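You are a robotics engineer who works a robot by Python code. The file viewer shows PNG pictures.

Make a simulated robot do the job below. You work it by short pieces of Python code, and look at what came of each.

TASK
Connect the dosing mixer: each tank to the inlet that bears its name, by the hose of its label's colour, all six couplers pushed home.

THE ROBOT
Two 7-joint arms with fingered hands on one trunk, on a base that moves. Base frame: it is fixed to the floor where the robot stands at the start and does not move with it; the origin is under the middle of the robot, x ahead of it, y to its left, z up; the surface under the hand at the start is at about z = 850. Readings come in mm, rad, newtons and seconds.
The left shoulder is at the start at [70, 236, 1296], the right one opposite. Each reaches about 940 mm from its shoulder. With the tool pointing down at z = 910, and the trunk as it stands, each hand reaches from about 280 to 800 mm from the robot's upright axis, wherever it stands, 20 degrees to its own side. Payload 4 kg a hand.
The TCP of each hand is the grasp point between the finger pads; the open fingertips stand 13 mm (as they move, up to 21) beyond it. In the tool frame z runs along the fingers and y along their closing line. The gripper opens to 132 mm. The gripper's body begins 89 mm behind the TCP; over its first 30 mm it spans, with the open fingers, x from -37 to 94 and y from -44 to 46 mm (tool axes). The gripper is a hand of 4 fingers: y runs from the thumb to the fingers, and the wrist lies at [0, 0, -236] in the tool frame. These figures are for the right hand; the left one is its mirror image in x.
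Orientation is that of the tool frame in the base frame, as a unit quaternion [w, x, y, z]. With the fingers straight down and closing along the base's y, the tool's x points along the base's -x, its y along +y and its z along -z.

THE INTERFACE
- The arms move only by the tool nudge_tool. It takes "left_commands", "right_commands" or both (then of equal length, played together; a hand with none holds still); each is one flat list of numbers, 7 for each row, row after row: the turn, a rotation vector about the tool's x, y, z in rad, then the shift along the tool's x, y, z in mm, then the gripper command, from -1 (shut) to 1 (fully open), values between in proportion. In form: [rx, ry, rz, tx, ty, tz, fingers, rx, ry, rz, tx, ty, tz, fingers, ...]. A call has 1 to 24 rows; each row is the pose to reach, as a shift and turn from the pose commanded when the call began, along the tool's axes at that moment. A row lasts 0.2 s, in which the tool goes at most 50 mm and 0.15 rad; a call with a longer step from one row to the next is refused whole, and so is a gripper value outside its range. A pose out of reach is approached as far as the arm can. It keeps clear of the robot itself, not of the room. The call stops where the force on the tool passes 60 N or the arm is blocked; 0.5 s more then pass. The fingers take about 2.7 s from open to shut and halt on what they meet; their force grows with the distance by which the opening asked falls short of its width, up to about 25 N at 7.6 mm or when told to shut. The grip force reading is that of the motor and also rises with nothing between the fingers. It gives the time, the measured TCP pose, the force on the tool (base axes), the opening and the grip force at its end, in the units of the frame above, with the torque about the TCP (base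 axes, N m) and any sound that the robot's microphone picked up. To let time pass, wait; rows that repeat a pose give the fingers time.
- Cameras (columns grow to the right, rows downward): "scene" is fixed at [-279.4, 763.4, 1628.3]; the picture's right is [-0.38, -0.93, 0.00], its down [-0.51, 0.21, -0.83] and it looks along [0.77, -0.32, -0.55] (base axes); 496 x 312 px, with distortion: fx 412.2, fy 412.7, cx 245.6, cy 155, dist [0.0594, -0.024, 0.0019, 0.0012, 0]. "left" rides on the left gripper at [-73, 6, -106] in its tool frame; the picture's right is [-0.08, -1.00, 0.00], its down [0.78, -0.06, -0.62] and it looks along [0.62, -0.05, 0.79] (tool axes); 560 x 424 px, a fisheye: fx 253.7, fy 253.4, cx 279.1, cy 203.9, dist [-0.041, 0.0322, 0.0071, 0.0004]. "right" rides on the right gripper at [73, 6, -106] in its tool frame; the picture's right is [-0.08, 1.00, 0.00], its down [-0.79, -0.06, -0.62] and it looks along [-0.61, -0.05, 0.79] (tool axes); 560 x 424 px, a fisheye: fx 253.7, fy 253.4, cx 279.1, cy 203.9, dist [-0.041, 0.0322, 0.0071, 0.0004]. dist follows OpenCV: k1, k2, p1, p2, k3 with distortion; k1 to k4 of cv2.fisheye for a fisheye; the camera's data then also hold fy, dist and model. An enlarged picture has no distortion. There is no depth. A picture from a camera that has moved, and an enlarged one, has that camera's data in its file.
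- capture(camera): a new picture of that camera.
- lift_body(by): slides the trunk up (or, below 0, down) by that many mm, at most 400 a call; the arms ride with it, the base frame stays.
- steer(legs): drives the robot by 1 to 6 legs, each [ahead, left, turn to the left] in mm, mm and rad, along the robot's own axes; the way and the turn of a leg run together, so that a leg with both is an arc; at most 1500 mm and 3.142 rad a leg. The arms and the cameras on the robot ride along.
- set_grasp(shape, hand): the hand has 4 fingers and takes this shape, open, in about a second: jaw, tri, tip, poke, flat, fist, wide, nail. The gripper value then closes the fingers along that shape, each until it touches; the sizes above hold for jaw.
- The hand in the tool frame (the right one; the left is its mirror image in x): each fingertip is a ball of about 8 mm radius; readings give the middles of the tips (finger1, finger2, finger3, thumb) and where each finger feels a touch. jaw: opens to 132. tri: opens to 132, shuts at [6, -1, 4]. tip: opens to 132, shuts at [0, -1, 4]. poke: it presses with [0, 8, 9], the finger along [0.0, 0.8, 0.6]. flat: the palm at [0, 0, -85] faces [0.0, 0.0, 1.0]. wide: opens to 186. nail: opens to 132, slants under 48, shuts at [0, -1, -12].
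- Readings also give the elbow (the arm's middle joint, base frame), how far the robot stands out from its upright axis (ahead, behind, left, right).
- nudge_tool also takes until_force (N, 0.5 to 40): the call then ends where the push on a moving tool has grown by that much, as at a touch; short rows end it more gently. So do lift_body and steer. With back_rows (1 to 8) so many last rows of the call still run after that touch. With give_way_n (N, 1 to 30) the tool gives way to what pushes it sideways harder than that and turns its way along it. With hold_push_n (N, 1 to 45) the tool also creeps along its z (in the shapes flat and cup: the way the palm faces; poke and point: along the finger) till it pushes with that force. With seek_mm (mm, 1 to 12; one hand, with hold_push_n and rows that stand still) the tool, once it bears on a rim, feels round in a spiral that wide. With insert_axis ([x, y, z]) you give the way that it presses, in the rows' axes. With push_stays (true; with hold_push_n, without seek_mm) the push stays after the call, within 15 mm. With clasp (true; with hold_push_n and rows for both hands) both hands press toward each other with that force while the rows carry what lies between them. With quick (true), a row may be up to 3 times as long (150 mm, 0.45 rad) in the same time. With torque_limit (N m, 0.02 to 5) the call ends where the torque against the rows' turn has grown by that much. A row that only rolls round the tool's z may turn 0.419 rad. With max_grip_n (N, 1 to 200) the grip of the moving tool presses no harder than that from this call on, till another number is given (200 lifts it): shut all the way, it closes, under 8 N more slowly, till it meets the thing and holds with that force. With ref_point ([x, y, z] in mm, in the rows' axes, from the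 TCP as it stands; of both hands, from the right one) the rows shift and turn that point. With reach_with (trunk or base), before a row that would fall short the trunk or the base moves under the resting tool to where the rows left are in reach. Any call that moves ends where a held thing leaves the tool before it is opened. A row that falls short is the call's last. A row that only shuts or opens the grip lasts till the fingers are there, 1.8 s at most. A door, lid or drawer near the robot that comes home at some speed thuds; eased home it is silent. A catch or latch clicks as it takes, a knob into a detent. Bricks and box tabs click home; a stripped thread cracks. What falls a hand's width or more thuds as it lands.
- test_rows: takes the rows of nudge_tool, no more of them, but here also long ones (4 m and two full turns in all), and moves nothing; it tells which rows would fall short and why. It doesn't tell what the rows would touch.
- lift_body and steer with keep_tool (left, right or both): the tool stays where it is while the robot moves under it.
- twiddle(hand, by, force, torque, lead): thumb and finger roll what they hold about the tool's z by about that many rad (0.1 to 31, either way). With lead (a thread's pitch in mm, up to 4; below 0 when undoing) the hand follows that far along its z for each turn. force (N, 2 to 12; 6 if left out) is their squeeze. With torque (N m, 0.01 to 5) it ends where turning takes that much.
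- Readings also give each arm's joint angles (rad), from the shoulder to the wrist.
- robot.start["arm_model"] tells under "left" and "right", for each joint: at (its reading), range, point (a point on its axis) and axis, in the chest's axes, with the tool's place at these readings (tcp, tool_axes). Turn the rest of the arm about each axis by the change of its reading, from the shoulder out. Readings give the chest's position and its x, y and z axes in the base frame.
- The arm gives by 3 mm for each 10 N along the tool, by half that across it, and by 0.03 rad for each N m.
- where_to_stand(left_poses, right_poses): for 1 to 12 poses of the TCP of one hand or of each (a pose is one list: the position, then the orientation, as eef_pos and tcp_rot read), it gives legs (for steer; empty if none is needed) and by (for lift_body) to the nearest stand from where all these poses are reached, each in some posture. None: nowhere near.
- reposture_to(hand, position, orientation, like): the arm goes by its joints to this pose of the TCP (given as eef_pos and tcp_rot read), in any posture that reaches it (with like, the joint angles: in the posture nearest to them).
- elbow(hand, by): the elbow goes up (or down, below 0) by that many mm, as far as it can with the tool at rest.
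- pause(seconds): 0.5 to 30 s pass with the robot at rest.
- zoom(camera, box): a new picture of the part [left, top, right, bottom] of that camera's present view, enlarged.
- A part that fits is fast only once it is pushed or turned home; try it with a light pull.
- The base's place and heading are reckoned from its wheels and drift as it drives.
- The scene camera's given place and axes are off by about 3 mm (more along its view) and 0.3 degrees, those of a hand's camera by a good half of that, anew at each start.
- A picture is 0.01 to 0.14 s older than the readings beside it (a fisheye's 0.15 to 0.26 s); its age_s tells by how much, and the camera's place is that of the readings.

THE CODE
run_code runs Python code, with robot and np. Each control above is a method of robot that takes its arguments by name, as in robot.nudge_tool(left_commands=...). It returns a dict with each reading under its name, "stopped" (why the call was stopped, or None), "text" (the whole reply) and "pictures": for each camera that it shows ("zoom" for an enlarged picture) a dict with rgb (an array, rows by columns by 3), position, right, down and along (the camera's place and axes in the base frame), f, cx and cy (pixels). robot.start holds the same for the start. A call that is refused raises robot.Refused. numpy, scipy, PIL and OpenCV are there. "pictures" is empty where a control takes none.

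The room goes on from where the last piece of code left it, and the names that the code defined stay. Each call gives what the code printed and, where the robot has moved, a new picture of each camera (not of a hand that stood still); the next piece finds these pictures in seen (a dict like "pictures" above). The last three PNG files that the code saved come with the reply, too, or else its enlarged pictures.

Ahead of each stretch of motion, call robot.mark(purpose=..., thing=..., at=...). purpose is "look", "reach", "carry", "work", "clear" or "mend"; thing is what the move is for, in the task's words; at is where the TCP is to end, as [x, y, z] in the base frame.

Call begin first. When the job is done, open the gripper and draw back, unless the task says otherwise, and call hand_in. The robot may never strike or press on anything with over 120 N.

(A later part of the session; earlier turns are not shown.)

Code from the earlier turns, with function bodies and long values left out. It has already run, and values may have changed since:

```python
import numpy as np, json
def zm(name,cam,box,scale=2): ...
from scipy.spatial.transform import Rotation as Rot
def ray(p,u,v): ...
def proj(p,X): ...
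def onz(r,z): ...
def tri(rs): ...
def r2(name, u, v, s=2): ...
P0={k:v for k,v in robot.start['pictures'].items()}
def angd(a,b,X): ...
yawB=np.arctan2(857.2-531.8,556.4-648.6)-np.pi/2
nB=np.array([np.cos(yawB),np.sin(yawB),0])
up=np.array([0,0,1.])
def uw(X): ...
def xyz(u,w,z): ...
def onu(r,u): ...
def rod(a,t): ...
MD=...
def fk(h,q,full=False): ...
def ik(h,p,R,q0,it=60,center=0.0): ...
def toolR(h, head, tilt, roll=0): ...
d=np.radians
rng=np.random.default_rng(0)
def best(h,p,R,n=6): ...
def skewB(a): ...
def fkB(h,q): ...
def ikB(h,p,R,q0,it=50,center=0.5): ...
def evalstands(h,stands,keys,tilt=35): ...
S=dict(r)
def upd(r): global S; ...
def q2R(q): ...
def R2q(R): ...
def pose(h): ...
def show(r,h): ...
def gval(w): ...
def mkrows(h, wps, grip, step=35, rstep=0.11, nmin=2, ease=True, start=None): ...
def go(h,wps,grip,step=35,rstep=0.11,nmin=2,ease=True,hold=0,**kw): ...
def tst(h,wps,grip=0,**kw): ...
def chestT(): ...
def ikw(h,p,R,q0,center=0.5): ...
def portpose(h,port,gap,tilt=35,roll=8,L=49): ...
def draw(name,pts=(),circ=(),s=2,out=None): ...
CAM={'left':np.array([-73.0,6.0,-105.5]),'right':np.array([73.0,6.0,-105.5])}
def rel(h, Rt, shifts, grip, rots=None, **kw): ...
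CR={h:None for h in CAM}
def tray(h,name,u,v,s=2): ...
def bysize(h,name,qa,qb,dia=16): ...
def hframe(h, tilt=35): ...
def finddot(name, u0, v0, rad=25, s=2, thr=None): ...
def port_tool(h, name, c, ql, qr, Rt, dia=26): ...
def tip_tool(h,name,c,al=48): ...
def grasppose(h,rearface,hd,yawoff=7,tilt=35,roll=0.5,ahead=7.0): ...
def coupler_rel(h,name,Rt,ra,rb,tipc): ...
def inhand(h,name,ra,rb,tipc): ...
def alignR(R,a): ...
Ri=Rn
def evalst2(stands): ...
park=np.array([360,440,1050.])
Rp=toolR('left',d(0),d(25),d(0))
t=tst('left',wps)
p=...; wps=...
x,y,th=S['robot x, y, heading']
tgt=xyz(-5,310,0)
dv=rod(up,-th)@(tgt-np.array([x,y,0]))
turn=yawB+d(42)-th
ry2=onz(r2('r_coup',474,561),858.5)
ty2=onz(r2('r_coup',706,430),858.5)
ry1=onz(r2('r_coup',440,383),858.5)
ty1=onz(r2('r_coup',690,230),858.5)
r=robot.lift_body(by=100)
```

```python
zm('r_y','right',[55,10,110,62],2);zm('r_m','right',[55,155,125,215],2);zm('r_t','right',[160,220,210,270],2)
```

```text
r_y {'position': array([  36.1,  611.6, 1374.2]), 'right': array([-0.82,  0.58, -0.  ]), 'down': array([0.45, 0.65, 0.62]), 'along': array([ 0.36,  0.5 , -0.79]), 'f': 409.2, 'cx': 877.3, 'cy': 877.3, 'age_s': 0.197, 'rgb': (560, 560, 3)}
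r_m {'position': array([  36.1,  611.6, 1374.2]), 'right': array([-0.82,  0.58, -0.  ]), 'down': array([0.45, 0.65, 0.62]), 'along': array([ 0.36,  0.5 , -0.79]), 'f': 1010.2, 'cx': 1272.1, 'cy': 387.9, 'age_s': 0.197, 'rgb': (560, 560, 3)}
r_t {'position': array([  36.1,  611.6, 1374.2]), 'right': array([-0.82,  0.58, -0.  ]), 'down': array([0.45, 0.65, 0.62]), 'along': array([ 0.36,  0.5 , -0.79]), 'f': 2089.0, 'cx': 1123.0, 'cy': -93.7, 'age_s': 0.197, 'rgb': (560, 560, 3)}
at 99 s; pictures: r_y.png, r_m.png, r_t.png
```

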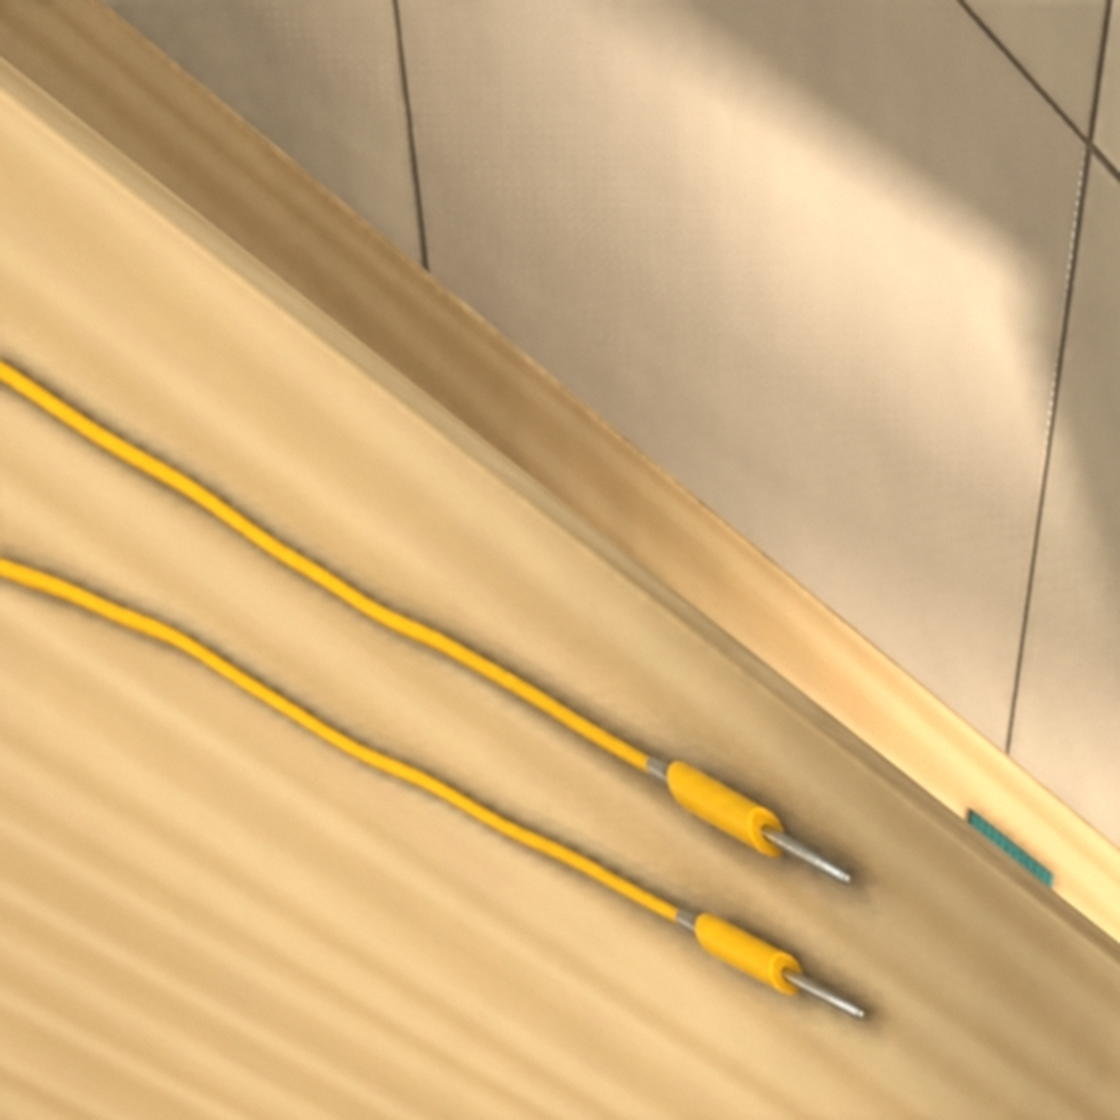

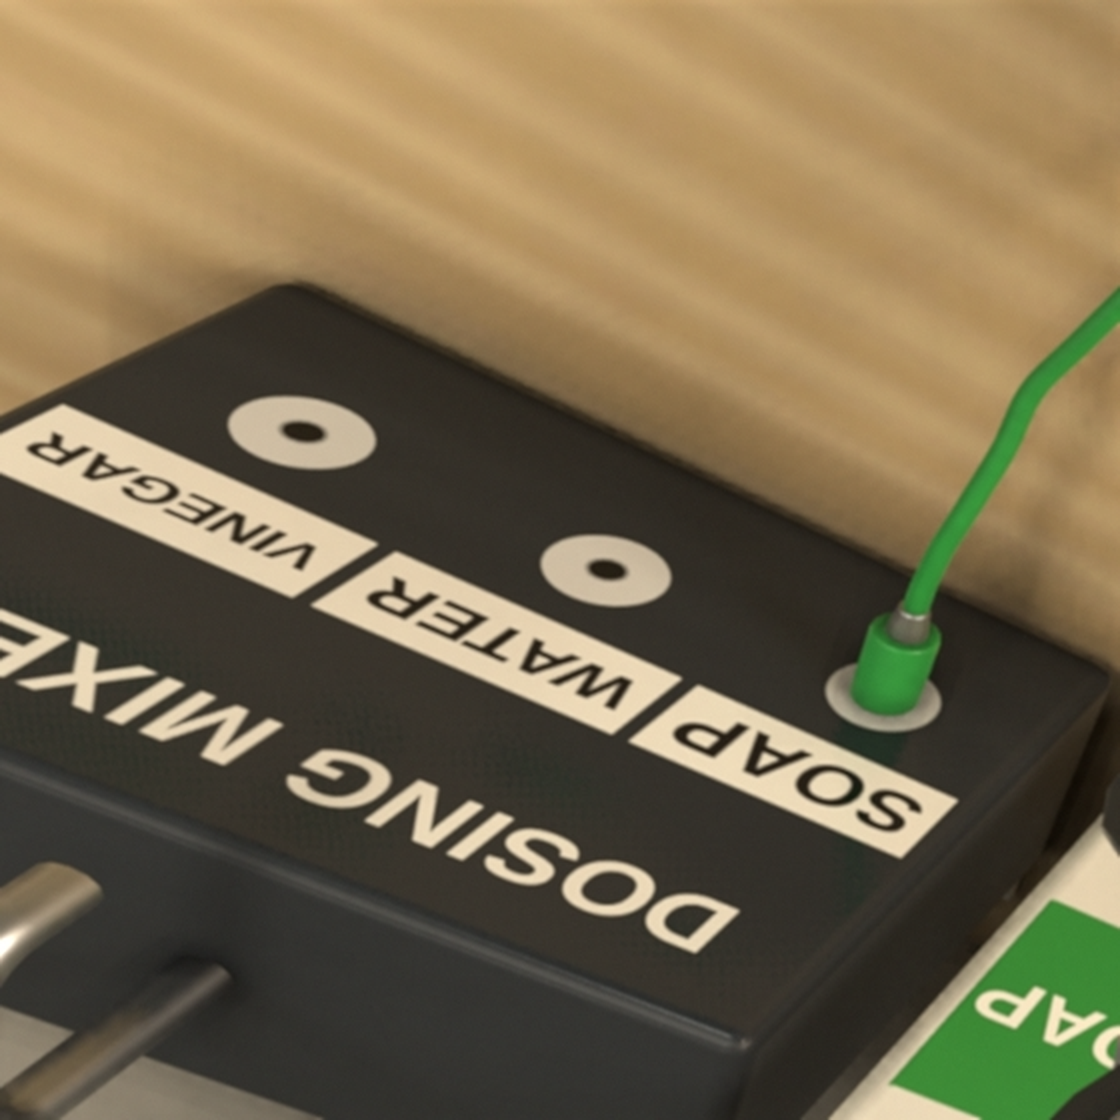

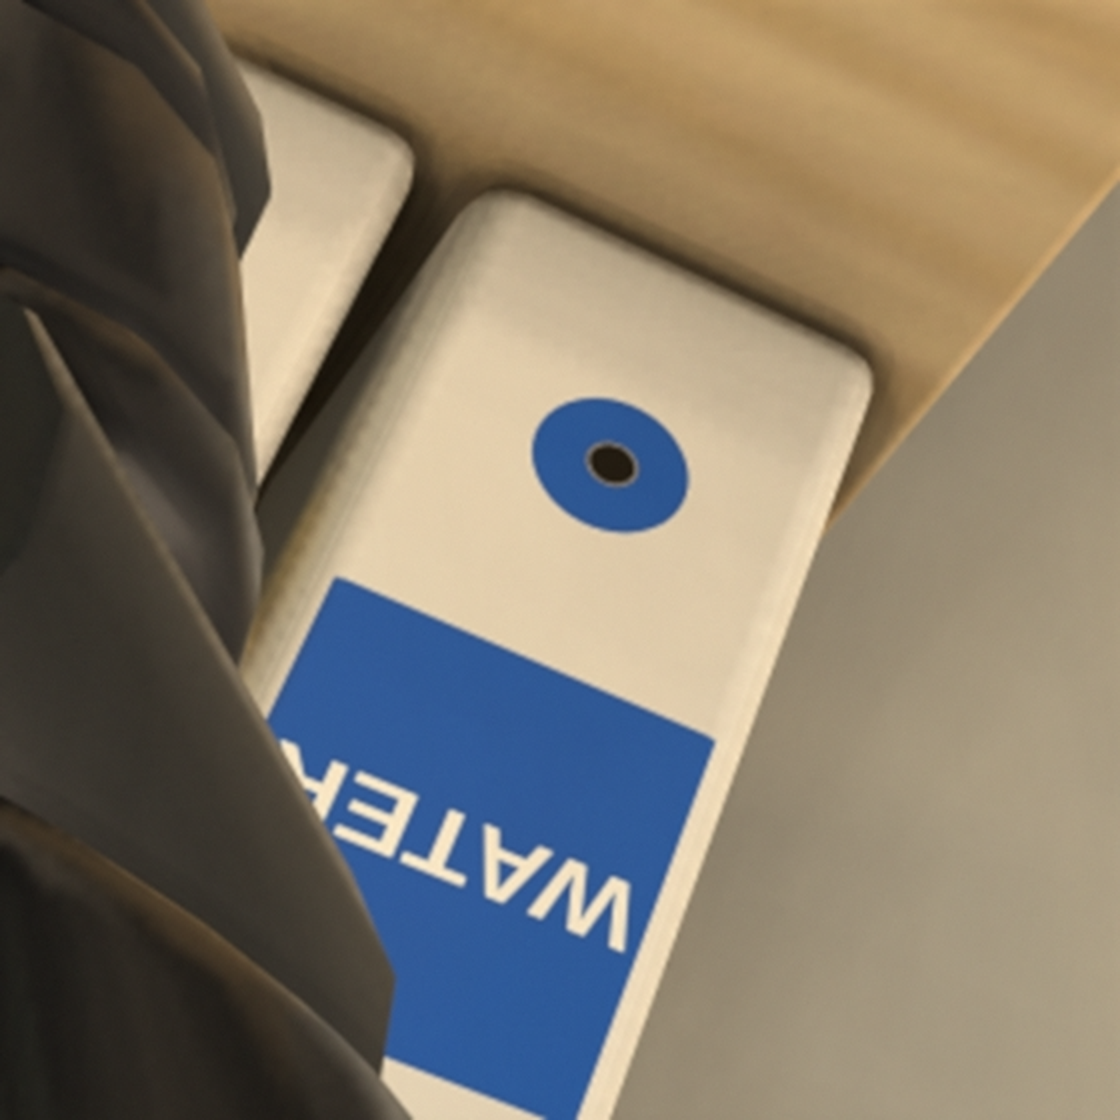

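```python
new={'ry1':onz(r2('r_y',650,765),858.5),'ty1':onz(r2('r_y',848,878),858.5),'ry2':onz(r2('r_y',680,916),858.5),'ty2':onz(r2('r_y',862,1014),858.5),
 'Mv':onz(r2('r_m',303,432),899.5),'Mw':onz(r2('r_m',606,569),899.5),'Ms':onz(r2('r_m',883,696),899.5),'Tb':onz(r2('r_t',611,464),899.5)}
old={'ry1':ry1,'ty1':ty1,'ry2':ry2,'ty2':ty2,'Mv':xyz(778,269.5,899.5),'Mw':xyz(778,339.5,899.5),'Ms':xyz(778,409.5,899.5),'Tb':xyz(778,679.5,899.5)}
for k in new: print(k,uw(new[k]),uw(new[k]-old[k]))
A_=np.array([old[k][:2] for k in new]);B_=np.array([new[k][:2] for k in new]);ca,cb=A_.mean(0),B_.mean(0)
U,_,Vt=np.linalg.svd((B_-cb).T@(A_-ca));R2=U@Vt;dth=np.arctan2(R2[1,0],R2[0,0]);print(np.degrees(dth),(B_-cb)-(A_-ca)@R2.T)
def tonew(X): return np.r_[R2@(np.array(X)[:2]-ca)+cb,X[2]]
```

```text
ry1 [400.11 151.16 858.5 ] [4.19 1.28 0.  ]
ty1 [387.55 217.93 858.5 ] [2.32 2.41 0.  ]
ry2 [448.77 160.71 858.5 ] [3.48 2.07 0.  ]
ty2 [436.66 227.32 858.5 ] [1.92 3.5  0.  ]
Mv [774.2  278.21 899.5 ] [-3.8   8.71  0.  ]
Mw [772.51 347.73 899.5 ] [-5.49  8.23  0.  ]
Ms [771.5  417.62 899.5 ] [-6.5   8.12  0.  ]
Tb [765.69 686.88 899.5 ] [-12.31   7.38   0.  ]
1.3384018339186816 [[ 2.22  1.38]
 [ 1.52  2.62]
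 [ 1.85  0.89]
 [ 1.35  2.51]
 [-2.27 -1.42]
 [-2.2  -1.88]
 [-1.57 -1.8 ]
 [-0.91 -2.31]]
at 99 s; pictures: none, as the robot has not moved
```

```python
yaw0=yawB;yawB=yaw0+d(1.2);nB=np.array([np.cos(yawB),np.sin(yawB),0]); lB=np.array([-np.sin(yawB),np.cos(yawB),0])
PMv=new['Mv']+nB*2+lB*1.5;PMw=new['Mw']+nB*2+lB*1.5;PTb=new['Tb']+nB*2+lB*1.5;PTy=PTb-lB*85
print(uw(PMv),uw(PMw),uw(PTy),uw(PTb))
def grasp_from(h,rear,tip):
    a=(tip-rear)/np.linalg.norm(tip-rear);hd=np.arctan2(a[1],a[0]);p,R=grasppose(h,rear+a*10,hd,yawoff=0,tilt=35,roll=-0.5,ahead=7);return p,R,a,hd
pg,Rg,a,hd=grasp_from('right',tonew(ry2),tonew(ty2));print(pg,np.degrees(hd))
pg1,Rg1,a1,hd1=grasp_from('right',tonew(ry1),tonew(ty1))
def chain(h,poses):
    p0,R0=pose(h);rows=[]
    for p,R in poses: rows+=list(Rot.from_matrix(R0.T@R).as_rotvec())+list(R0.T@(p-p0))+[0]
    print(robot.test_rows(**{h+'_commands':[float(x) for x in rows]})['text'])
def home(P,yaw=7,roll=4,gap=0): 
    R=toolR('right',yawB+d(yaw),d(36),d(roll));return P-nB*(21+gap)-R[:,2]*4,R
chain('right',[(pg+up*120,Rg),(pg-up*4,Rg),(pg+up*50,Rg),home(PMv,0,gap=50),home(PMv,gap=-8),home(PMv,gap=50),(pg1+up*60,Rg1),(pg1-up*4,Rg1),(pg1+up*60,Rg1),home(PTy,0,gap=50),home(PTy,gap=-8)])
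p,R=pose('right');print(uw(p),np.degrees(np.arctan2(-R[1,0],-R[0,0])))
```

```text
[781.86 263.44 899.5 ] [781.62 332.97 899.5 ] [781.91 587.19 899.5 ] [781.91 672.19 899.5 ]
[380.18 289.55 866.  ] 116.35975393987081
right hand would fall short: row 1, 2, 3, 4, 5, 6, 7, 8, 9, 10 (row 1: joint 4 at its end (1 is at the shoulder); short by 384.0 mm and 0.785 rad; another posture of the arm reaches the last pose; with reach_with the robot looks for a place from which the rows are in reach)
right fingertips at the last pose, as now bent (base frame): [[496.0, 867.0, 908.0], [534.0, 852.0, 905.0], [531.0, 880.0, 935.0], [595.0, 715.0, 895.0]]
[ 271.68  618.99 1268.9 ] 59.33298695172356
at 99 s; pictures: scene
```

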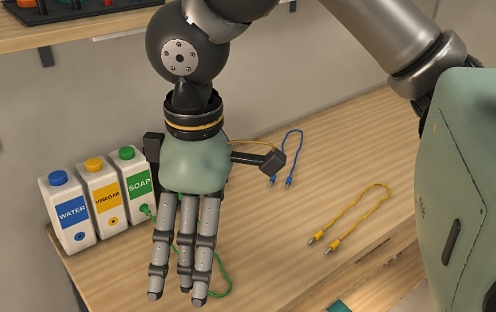

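```python
Rmid=toolR('right',d(80),d(15),0)
chain('right',[(xyz(480,470,1080),Rmid),(xyz(480,260,980),toolR('right',hd-d(10),d(30),0)),(pg+up*50,Rg),(pg-up*4,Rg),(pg+up*50,Rg),home(PMv,0,gap=50),home(PMv,gap=-8),home(PMv,gap=50),(pg1+up*60,Rg1),(pg1-up*4,Rg1),(pg1+up*60,Rg1),home(PTy,0,gap=50),home(PTy,gap=-8)])
c,A=chestT();q0=np.array(S['right_joint angles'])
pre=pg+up*70-a*5
sols=[]
for k in range(60):
    m=MD['right'];s0=m['rg'].mean(1)+(rng.random(7)-.5)*(m['rg'][:,1]-m['rg'][:,0])*0.9
    sols.append(s0)
qq,e,mg=ikB('right',np.tile(A.T@(pre-c),(60,1)),np.tile(A.T@Rg,(60,1,1)),np.array(sols),center=0.0)
ok=np.where((e<1)&(mg>0.1))[0]
for i in ok[np.argsort(qq[ok,0])]: print(qq[i],round(mg[i],2),uw(A@fk('right',qq[i],True)[2][3]+c).round())
```

```text
every row is in reach
right fingertips at the last pose, as now bent (base frame): [[496.0, 867.0, 908.0], [534.0, 852.0, 905.0], [531.0, 880.0, 935.0], [595.0, 715.0, 895.0]]
[-0.74  2.2  -1.04  2.2   0.76  0.25 -0.7 ] 0.31 [ 511.   55. 1469.]
[-0.5   2.13 -1.12  2.21  0.56  0.28 -0.75] 0.3 [ 485.   14. 1480.]
[-0.44  2.12 -1.15  2.21  0.51  0.28 -0.76] 0.3 [ 478.    4. 1481.]
[-0.33  2.1  -1.2   2.21  0.43  0.29 -0.78] 0.3 [ 466.  -11. 1482.]
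[-0.32  2.1  -1.2   2.21  0.43  0.29 -0.79] 0.3 [ 465.  -13. 1482.]
[-0.24  2.08 -1.24  2.22  0.37  0.3  -0.8 ] 0.3 [ 457.  -23. 1482.]
[ 0.07  2.04 -1.4   2.22  0.17  0.31 -0.85] 0.29 [ 425.  -59. 1475.]
[ 0.2   2.04 -1.47  2.22  0.09  0.31 -0.87] 0.29 [ 412.  -73. 1471.]
[ 0.48  2.03 -1.62  2.22 -0.07  0.31 -0.91] 0.29 [ 385.  -98. 1456.]
[ 0.8   2.05 -1.79  2.22 -0.27  0.3  -0.96] 0.3 [ 353. -124. 1432.]
[ 0.95  2.07 -1.87  2.22 -0.36  0.3  -0.99] 0.3 [ 337. -134. 1418.]
[ 0.96  2.07 -1.87  2.22 -0.37  0.3  -0.99] 0.3 [ 336. -135. 1418.]
[ 1.01  2.08 -1.9   2.22 -0.4   0.29 -1.  ] 0.3 [ 331. -138. 1412.]
[ 1.15  2.1  -1.96  2.21 -0.5   0.29 -1.02] 0.3 [ 316. -146. 1396.]
[ 1.21  2.12 -1.99  2.21 -0.54  0.28 -1.03] 0.3 [ 309. -150. 1388.]
[ 1.22  2.12 -1.99  2.21 -0.55  0.28 -1.04] 0.3 [ 308. -150. 1386.]
[ 1.35  2.15 -2.04  2.21 -0.65  0.27 -1.06] 0.31 [ 294. -156. 1367.]
[ 1.39  2.16 -2.06  2.2  -0.68  0.26 -1.07] 0.31 [ 289. -157. 1361.]
[ 1.77  2.3  -2.15  2.18 -1.03  0.2  -1.15] 0.27 [ 246. -160. 1285.]
[ 1.81  0.68  2.16  2.16  1.35  0.11 -0.59] 0.11 [ 557.  173. 1386.]
[ 1.89  0.73  2.17  2.17  1.26  0.14 -0.6 ] 0.21 [ 553.  156. 1404.]
[ 1.91  0.73  2.17  2.17  1.24  0.14 -0.6 ] 0.23 [ 553.  152. 1408.]
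[ 1.91  2.36 -2.17  2.17 -1.17  0.16 -1.17] 0.21 [ 233. -153. 1251.]
[ 2.05  2.43 -2.17  2.16 -1.32  0.12 -1.2 ] 0.14 [ 222. -142. 1215.]
[ 2.16  0.85  2.15  2.19  0.98  0.21 -0.65] 0.33 [ 534.  101. 1447.]
[ 2.43  0.95  2.09  2.2   0.73  0.25 -0.71] 0.31 [ 507.   49. 1471.]
[ 2.46  0.96  2.08  2.2   0.7   0.26 -0.72] 0.31 [ 504.   44. 1473.]
[ 2.58  0.99  2.04  2.21  0.6   0.27 -0.74] 0.31 [ 491.   23. 1478.]
at 99 s; pictures: scene
```

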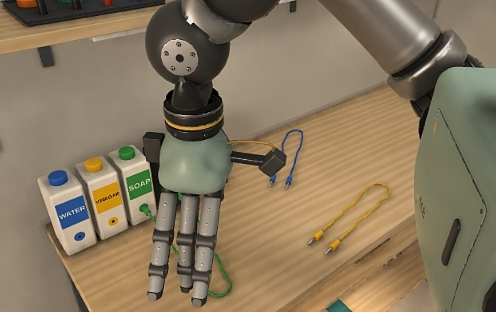

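```python
z=zm('l_shelf','left',[10,280,90,400],2)
z=zm('r_shelf','right',[40,330,130,424],2)
```

```text
l_shelf {'position': array([-339.3,  731.6, 1212.9]), 'right': array([-0.89,  0.45, -0.03]), 'down': array([0.18, 0.42, 0.89]), 'along': array([ 0.42,  0.79, -0.46]), 'f': 320.0, 'cx': 686.1, 'cy': -126.4, 'age_s': 0.165, 'rgb': (560, 560, 3)}
r_shelf {'position': array([  36.1,  611.6, 1374.2]), 'right': array([-0.82,  0.58, -0.  ]), 'down': array([0.45, 0.65, 0.62]), 'along': array([ 0.36,  0.5 , -0.79]), 'f': 371.7, 'cx': 796.9, 'cy': -237.2, 'age_s': 0.197, 'rgb': (560, 560, 3)}
at 99 s; pictures: l_shelf.png, r_shelf.png
```

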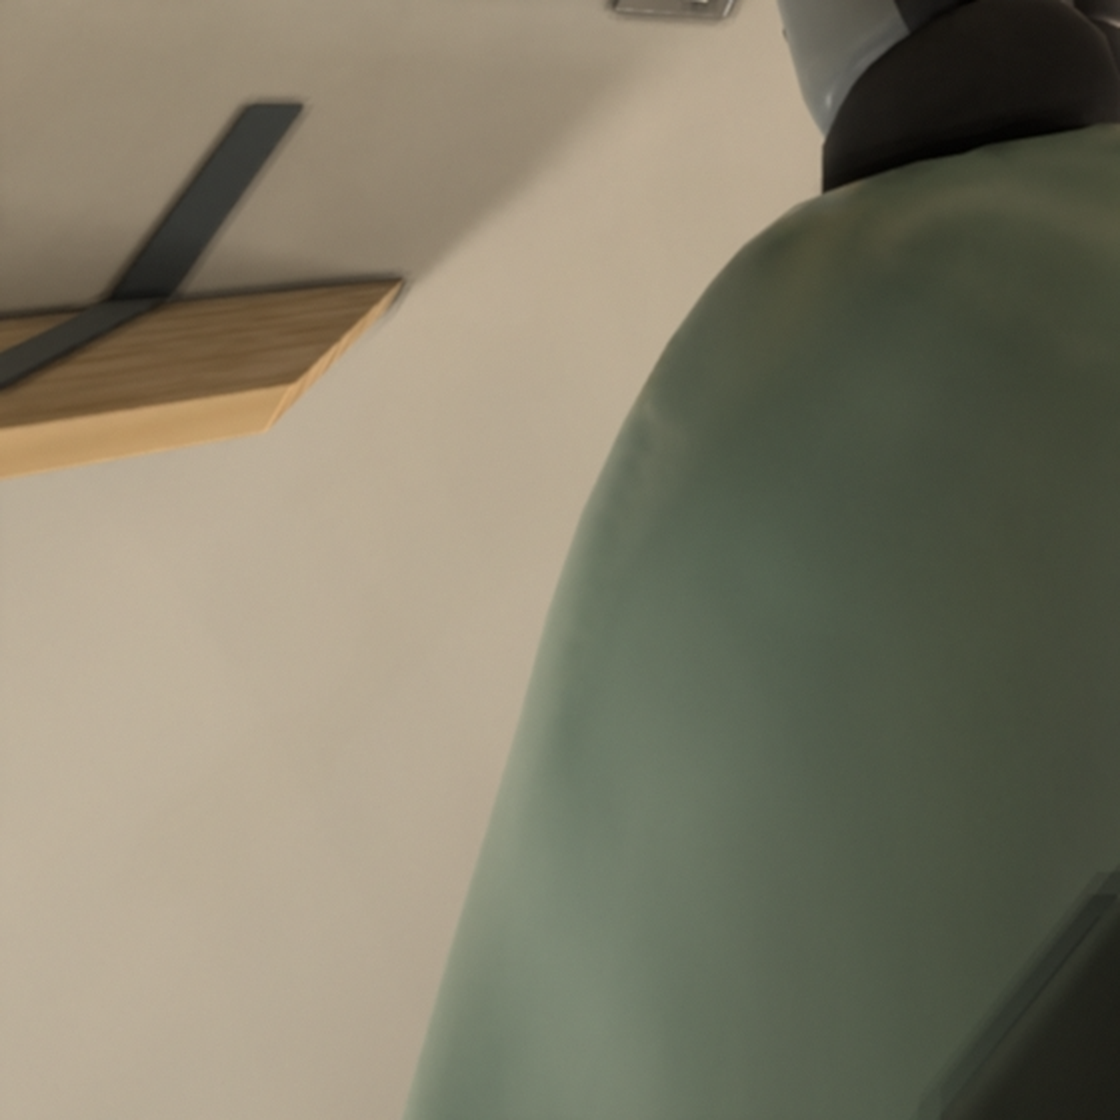

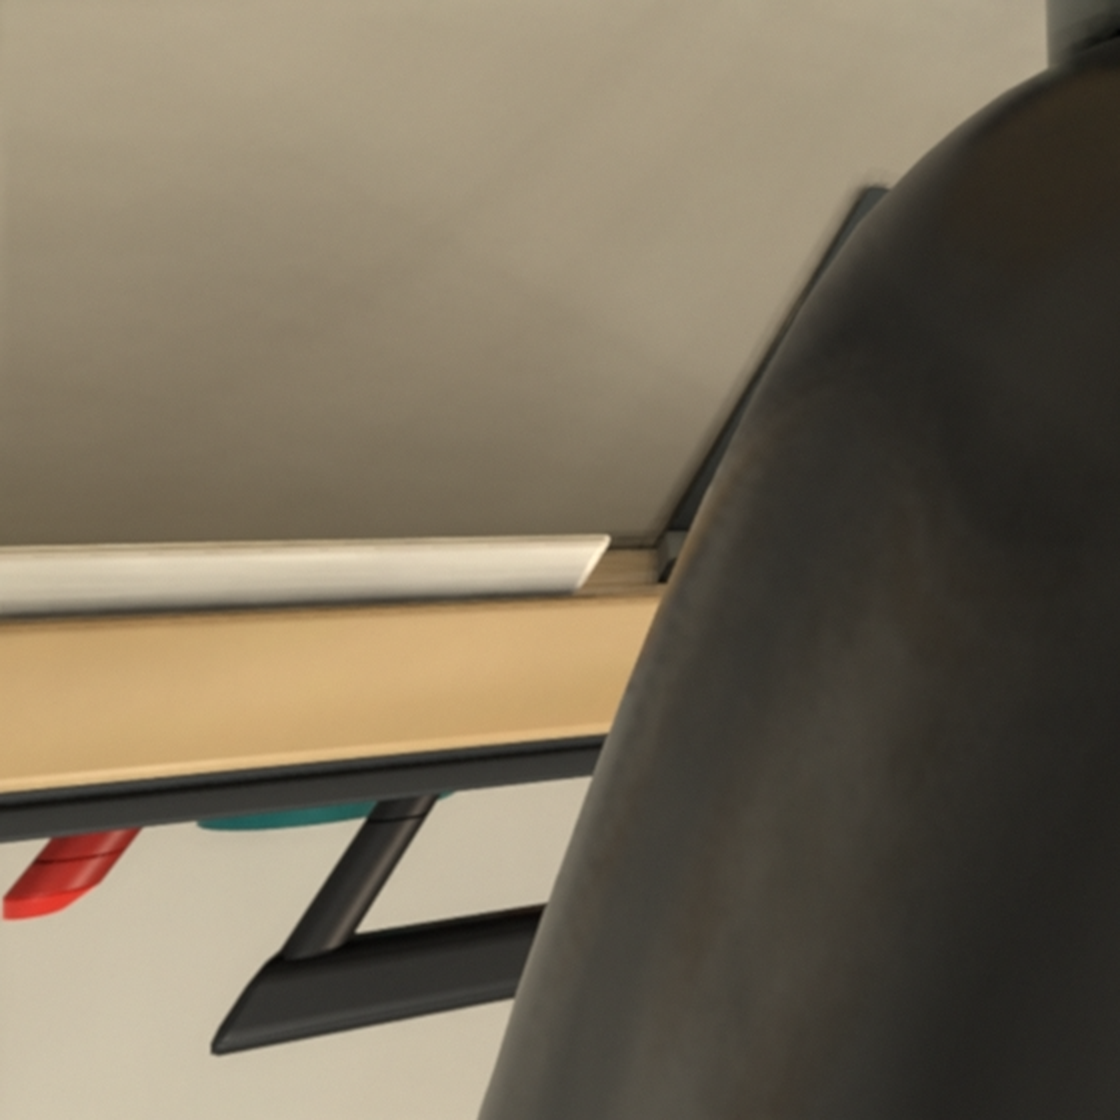

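```python
o,dd=r2('s_shelf',5,272);o2=tonew(o);dd2=tonew(o+dd*1000)-o2;dd2/=np.linalg.norm(dd2)
X,e=tri([(o2,dd2),r2('l_shelf',297,386)]);print('shelf corner',uw(X),e)
wps=[(xyz(450,470,1090),Rmid),(xyz(470,260,975),toolR('right',hd-d(10),d(30),0)),(pg+up*40-a*3,Rg)]
t=tst('right',wps,step=42,rstep=0.125)
if 'every row is in reach' in t['text'] and uw(X)[0]>640:
    robot.mark(purpose='reach',thing='yellow hose, first coupler',at=pg.round().tolist())
    r=go('right',wps,gval(28),step=42,rstep=0.125);print(uw(np.array(r['right_elbow'])))
    z=zm('r_g','right',[225,95,345,215],2)
```

```text
shelf corner [ 687.72  722.05 1396.49] [7.7, 7.7]
18 rows: every row is in reach
right fingertips at the last pose, as now bent (base frame): [[300.0, 216.0, 902.0], [314.0, 255.0, 901.0], [284.0, 250.0, 928.0], [448.0, 321.0, 903.0]]
t 102.9 stopped None | pos [381.8, 285.5, 905.8] uw [448.64 161.24 905.8 ] F [0.8, 0.0, -0.1] T [-0.01, 0.02, 0.01] w 27.7 gf 0.0
  tips [[22.9, 102.8, -13.2], [0.0, 22.3, 4.7], [-23.0, 102.5, -13.5], [0.4, -23.8, 3.9]] q [1.799, 2.267, -2.274, 2.124, -0.944, 0.171, -1.192] elbow [290.4, -78.0, 1279.0] chest [-90.2, 295.2, 1345.3]
  >> right joints allow a turn about the tool's z of: [4.189, -1.92]
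[ 254.85 -159.58 1279.  ]
r_g {'position': array([428.6, 175.1, 950.2]), 'right': array([-0.92, -0.38,  0.04]), 'down': array([-0.08,  0.28,  0.96]), 'along': array([-0.37,  0.88, -0.29]), 'f': 1077.1, 'cx': 251.0, 'cy': 511.1, 'age_s': 0.21, 'rgb': (560, 560, 3)}
at 103 s; pictures: scene, right, r_g.png
```

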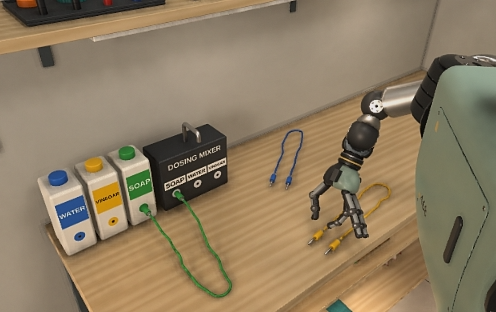

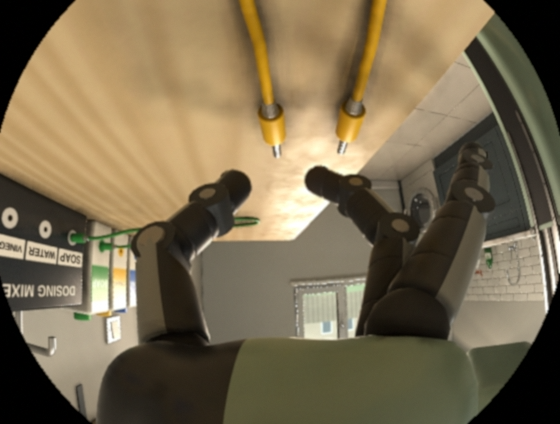

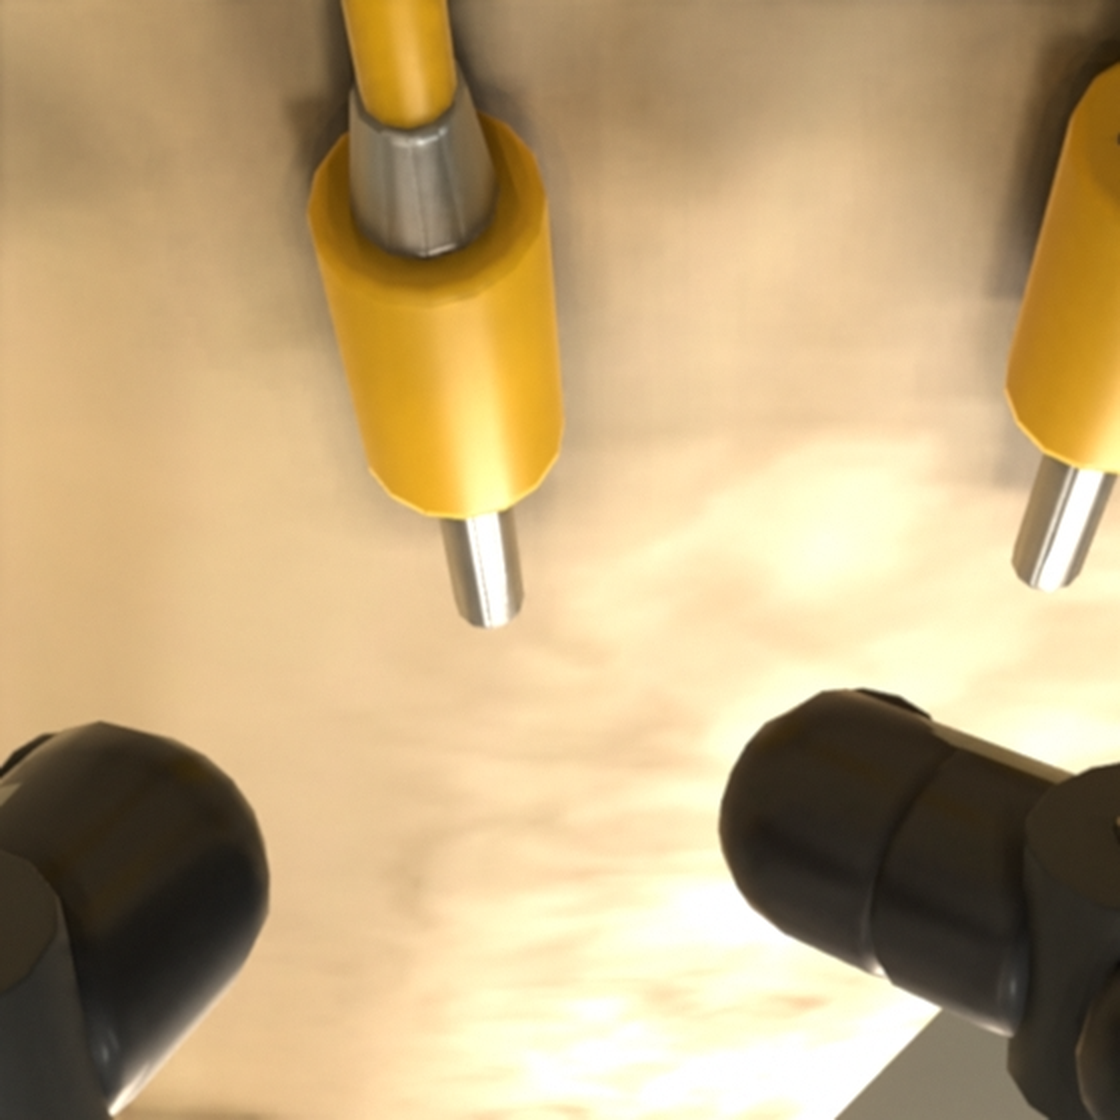

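```python
CAM['right']=np.array([73.0,6.0,-105.5])+2.2*CR['right'][:,1]+1.2*CR['right'][:,0]
Rw,a=coupler_rel('right','r_g',Rg,(308,215),(548,192),(489,598))
hd=np.arctan2(a[1],a[0]);Rm=Rg;Rg=toolR('right',hd,d(35),d(-0.5));rv=Rot.from_matrix(Rg@Rm.T).as_rotvec()
sh=Rw+a*7.0-Rg@np.array([0,-0.3,4.0]);print(sh,np.degrees(rv));H0=-Rw[2]-5.0;sh[2]=0;print(H0)
F=[(0.3,3),(0.7,8),(1,13),(1,18),(1,23),(1,28),(1,H0-7.5),(1,H0-5)]+[(1,H0+x) for x in (-3.2,-2,-1,0,1,2,3,4,5,6)]
r=rel('right',Rm,[sh*f-up*s for f,s in F],gval(28),rots=[rv*f for f,s in F],until_force=2)
z=zm('r_g4','right',[233,155,323,245],2)
```

```text
rear rel [  3.71  -5.42 -41.54] len 51.45002122227531 heading 116.70235358789947 abs z 864.2617264878468
[  1.3   -1.36 -38.26] [0.   0.   0.34]
36.53827351215319
t 107.0 stopped stopped in row 18 (right hand): the force on the tool changed by as much as was asked; the commanded pose now lies on the row's line, as far along as the tool got | pos [384.0, 283.2, 865.4] uw [450.08 158.4  865.4 ] F [0.0, 0.1, 1.8] T [0.02, -0.01, 0.0] w 27.8 gf 0.1
  tips [[22.9, 102.8, -13.2], [0.0, 22.3, 4.7], [-23.0, 102.5, -13.5], [-0.6, -23.5, 3.4]] q [1.862, 2.224, -2.435, 2.025, -0.86, 0.157, -1.265] elbow [304.0, -65.4, 1267.0] chest [-90.3, 295.2, 1345.3]
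  >> right_touch: [-, -, -, [6.7, -25.1, 14.6]]
  >> right joints allow a turn about the tool's z of: [4.363, -1.92]
  >> stopped in row 18 (right hand): the force on the tool changed by as much as was asked; the commanded pose now lies on the row's line, as far along as the tool got
r_g4 {'position': array([430.8, 173.5, 909.1]), 'right': array([-0.92, -0.39,  0.04]), 'down': array([-0.08,  0.28,  0.96]), 'along': array([-0.38,  0.88, -0.29]), 'f': 1537.8, 'cx': 286.8, 'cy': 304.7, 'age_s': 0.199, 'rgb': (560, 560, 3)}
at 107 s; pictures: scene, right, r_g4.png
```

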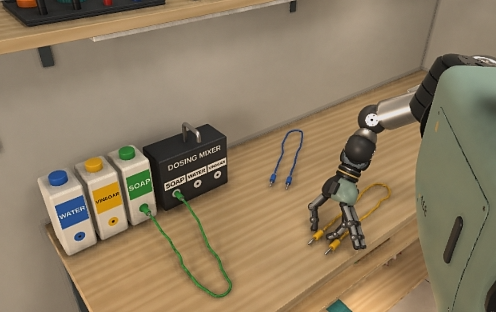

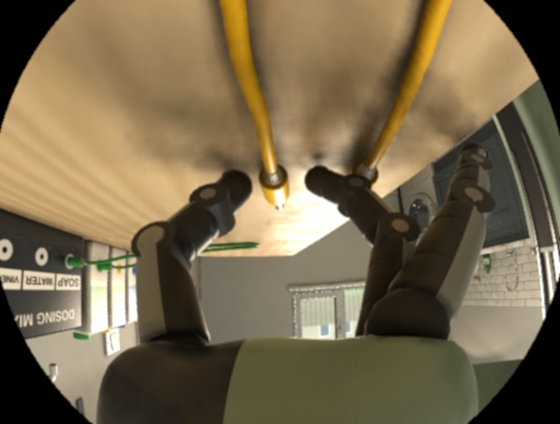

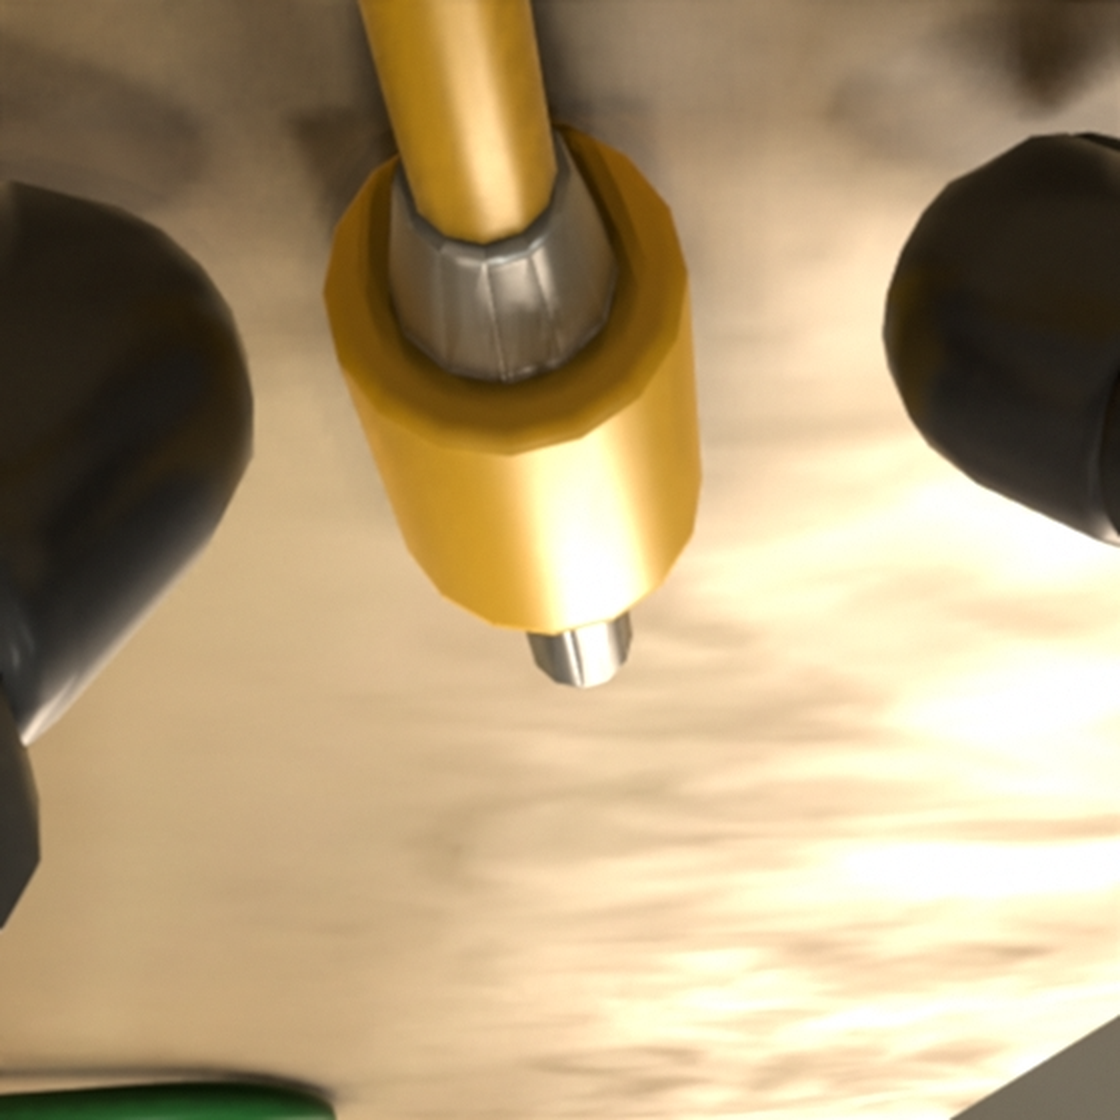

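```python
inhand('right','r_g4',(324,292),(689,274),(580,637))
z=zm('s_y','scene',[300,210,362,249],2)
p,R=pose('right')
o,dd=r2('s_y',0,0)
```

```text
rear [-2.87 -0.67 -3.29] tip [49.83 -0.81 -3.58] yaw(y) -0.2 pitch -0.3
s_y {'position': array([-279.4,  763.4, 1628.3]), 'right': array([-0.38, -0.93,  0.  ]), 'down': array([-0.51,  0.21, -0.83]), 'along': array([ 0.77, -0.32, -0.55]), 'f': 3306.1, 'cx': -432.4, 'cy': -437.4, 'age_s': 0.103, 'rgb': (312, 496, 3)}
at 107 s; pictures: s_y.png
```

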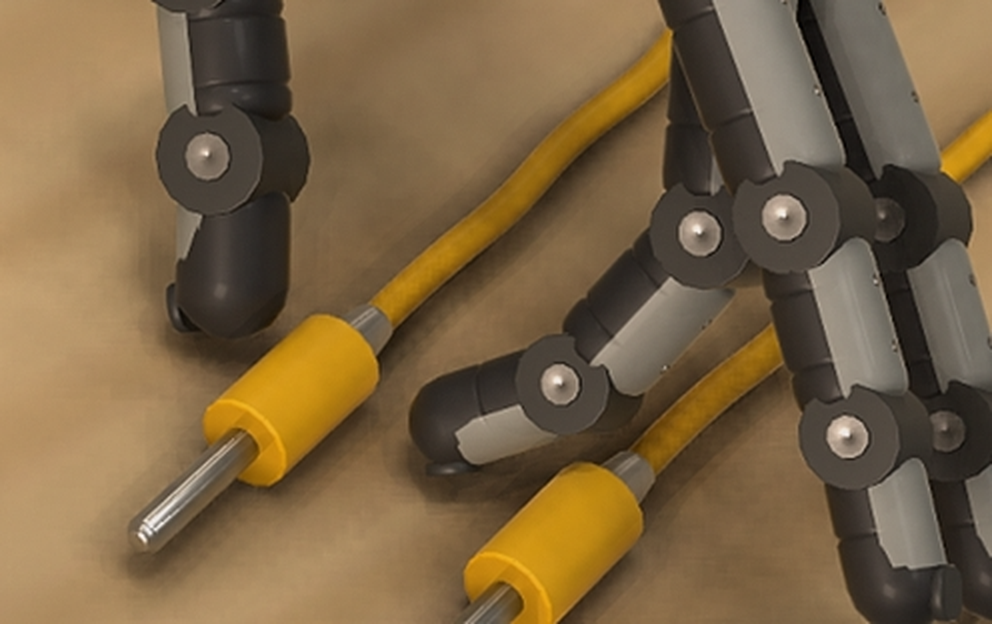

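```python
th_=onz(r2('s_y',232,282),863.3);fi=onz(r2('s_y',458,420),860.8);fr=onz(r2('s_y',246,442),858.5);tp_=onz(r2('s_y',141,537),858.5);cr=onz(r2('s_y',378,318),858.5)
aa=(tp_-cr)/np.linalg.norm(tp_-cr);print(np.linalg.norm(th_-fi),[(x-fr)@aa for x in (th_,fi,tp_,cr)])
for nm,q,zz in [('s_y',(340,352),858.5)]: print((onz(r2(nm,*q),zz)-fr)@aa)
```

```text
44.28720656965056 [np.float64(-24.950001874538245), np.float64(-25.35020482379795), np.float64(28.953941843049538), np.float64(-38.7164210670539)]
-27.728248237999832
at 107 s; pictures: none, as the robot has not moved
```

```python
CAM['right']=np.array([73.0,6.0,-105.5])+1.6*CR['right'][:,1]+1.2*CR['right'][:,0]+4.4*CR['right'][:,2]
inhand('right','r_g4',(324,292),(689,274),(580,637))
ag=np.array([np.cos(hd),np.sin(hd),0]);s=ag*5.5
r=rel('right',Rg,[s*0.3+up*0.7,s*0.75+up*0.7,s+up*0.25],gval(28))
z=zm('r_g4','right',[233,155,323,245],2)
```

```text
rear [ 1.16 -0.83 -5.15] tip [53.86 -0.97 -5.44] yaw(y) -0.2 pitch -0.3
t 107.8 stopped None | pos [380.4, 288.1, 865.3] uw [448.07 164.14 865.3 ] F [0.1, 0.3, -0.1] T [0.02, -0.03, 0.03] w 28.5 gf 0.0
  tips [[22.9, 102.8, -13.2], [0.0, 22.3, 4.7], [-23.0, 102.5, -13.5], [-0.4, -24.3, 3.8]] q [1.868, 2.218, -2.443, 2.039, -0.855, 0.143, -1.248] elbow [305.1, -64.5, 1269.1] chest [-90.1, 295.3, 1345.3]
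  >> right joints allow a turn about the tool's z of: [4.363, -1.92]
r_g4 {'position': array([428.2, 178.7, 908.9]), 'right': array([-0.92, -0.39,  0.04]), 'down': array([-0.08,  0.28,  0.96]), 'along': array([-0.38,  0.88, -0.29]), 'f': 1537.8, 'cx': 286.8, 'cy': 304.7, 'age_s': 0.214, 'rgb': (560, 560, 3)}
at 108 s; pictures: scene, right, r_g4.png
```

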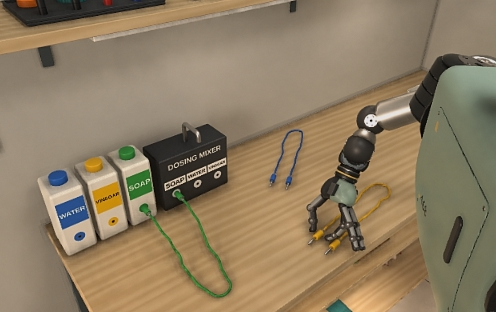

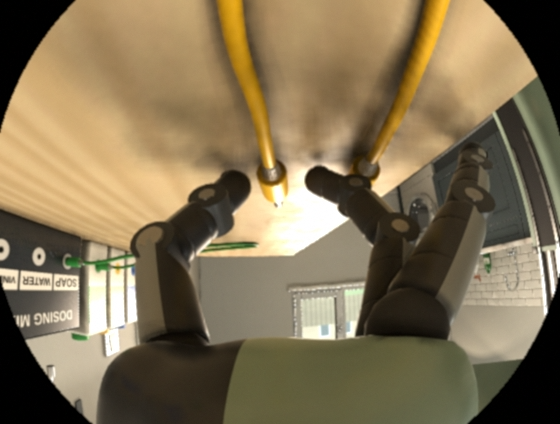

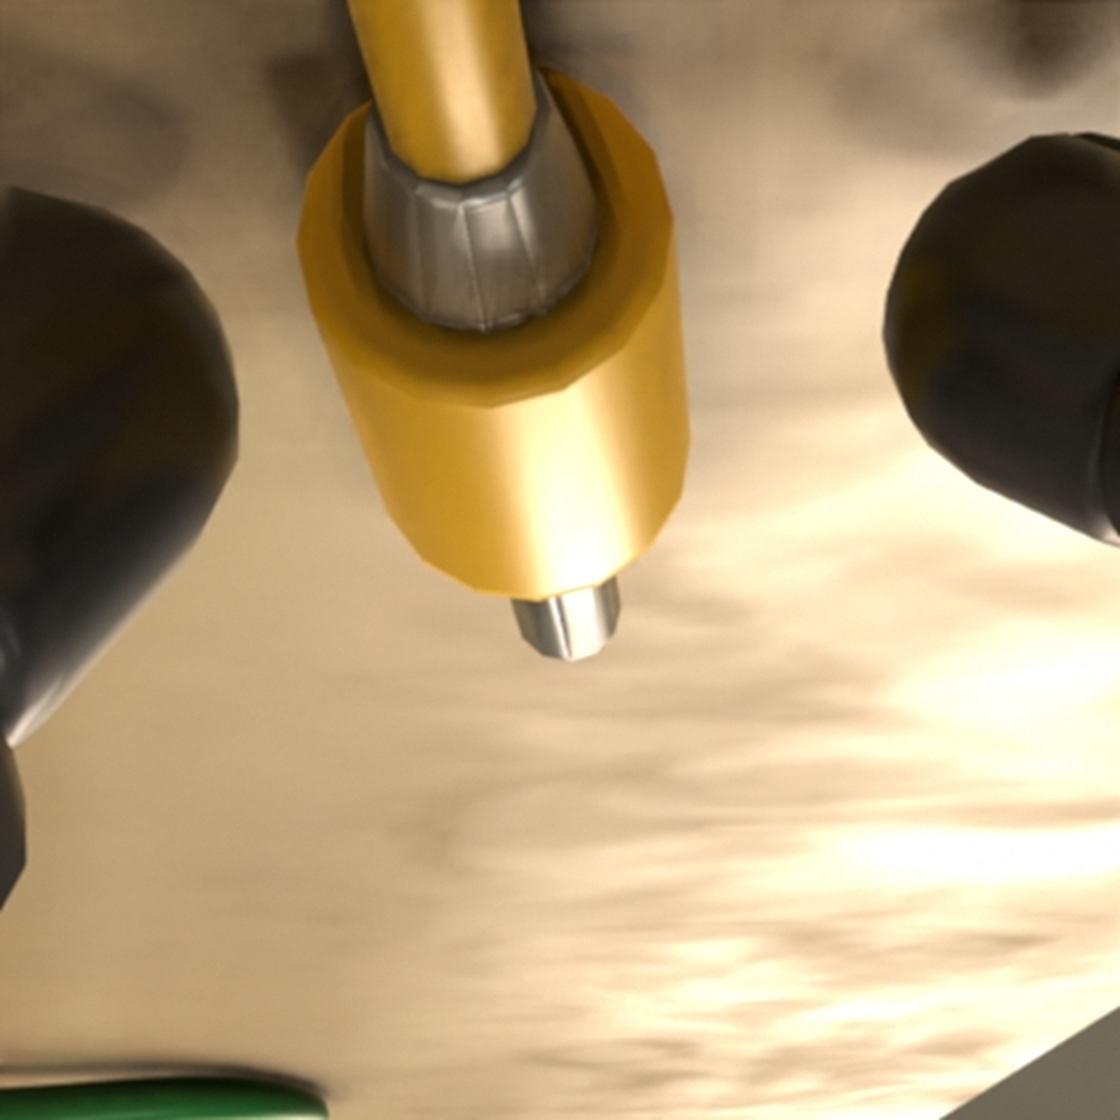

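```python
inhand('right','r_g4',(296,241),(674,221),(568,609))
s=-1.0*Rg[:,1]-0.1*up
r=rel('right',Rg,[s,s,s],[gval(28),-1,-1],max_grip_n=200)
z=zm('r_g5','right',[233,155,323,245],2)
```

```text
rear [-3.5  -1.29 -5.45] tip [49.2  -1.35 -5.74] yaw(y) -0.1 pitch -0.3
t 109.9 stopped None | pos [380.9, 289.9, 866.3] uw [449.07 165.71 866.3 ] F [-1.0, -0.8, 3.0] T [-0.18, 0.24, -0.02] w 11.8 gf 23.7
  tips [[23.3, 94.3, -5.7], [-0.2, 12.2, 4.9], [-23.0, 88.4, -1.6], [0.2, -14.4, 3.7]] q [1.868, 2.213, -2.442, 2.033, -0.86, 0.148, -1.244] elbow [306.0, -63.4, 1267.3] chest [-90.5, 295.2, 1345.4]
  >> left_mean force: [-0.07, 0.23, 0.28]
  >> right_mean force: [-0.47, -0.04, 1.53]
  >> right_touch: [[27.4, 94.8, 0.4], [1.2, 6.9, 6.0], -, [1.1, -8.5, 4.3]]
  >> right joints allow a turn about the tool's z of: [4.363, -1.92]
r_g5 {'position': array([430.2, 178.4, 909.3]), 'right': array([-0.92, -0.39,  0.04]), 'down': array([-0.08,  0.29,  0.96]), 'along': array([-0.38,  0.88, -0.29]), 'f': 1537.8, 'cx': 286.8, 'cy': 304.7, 'age_s': 0.192, 'rgb': (560, 560, 3)}
at 110 s; pictures: scene, right, r_g5.png
```

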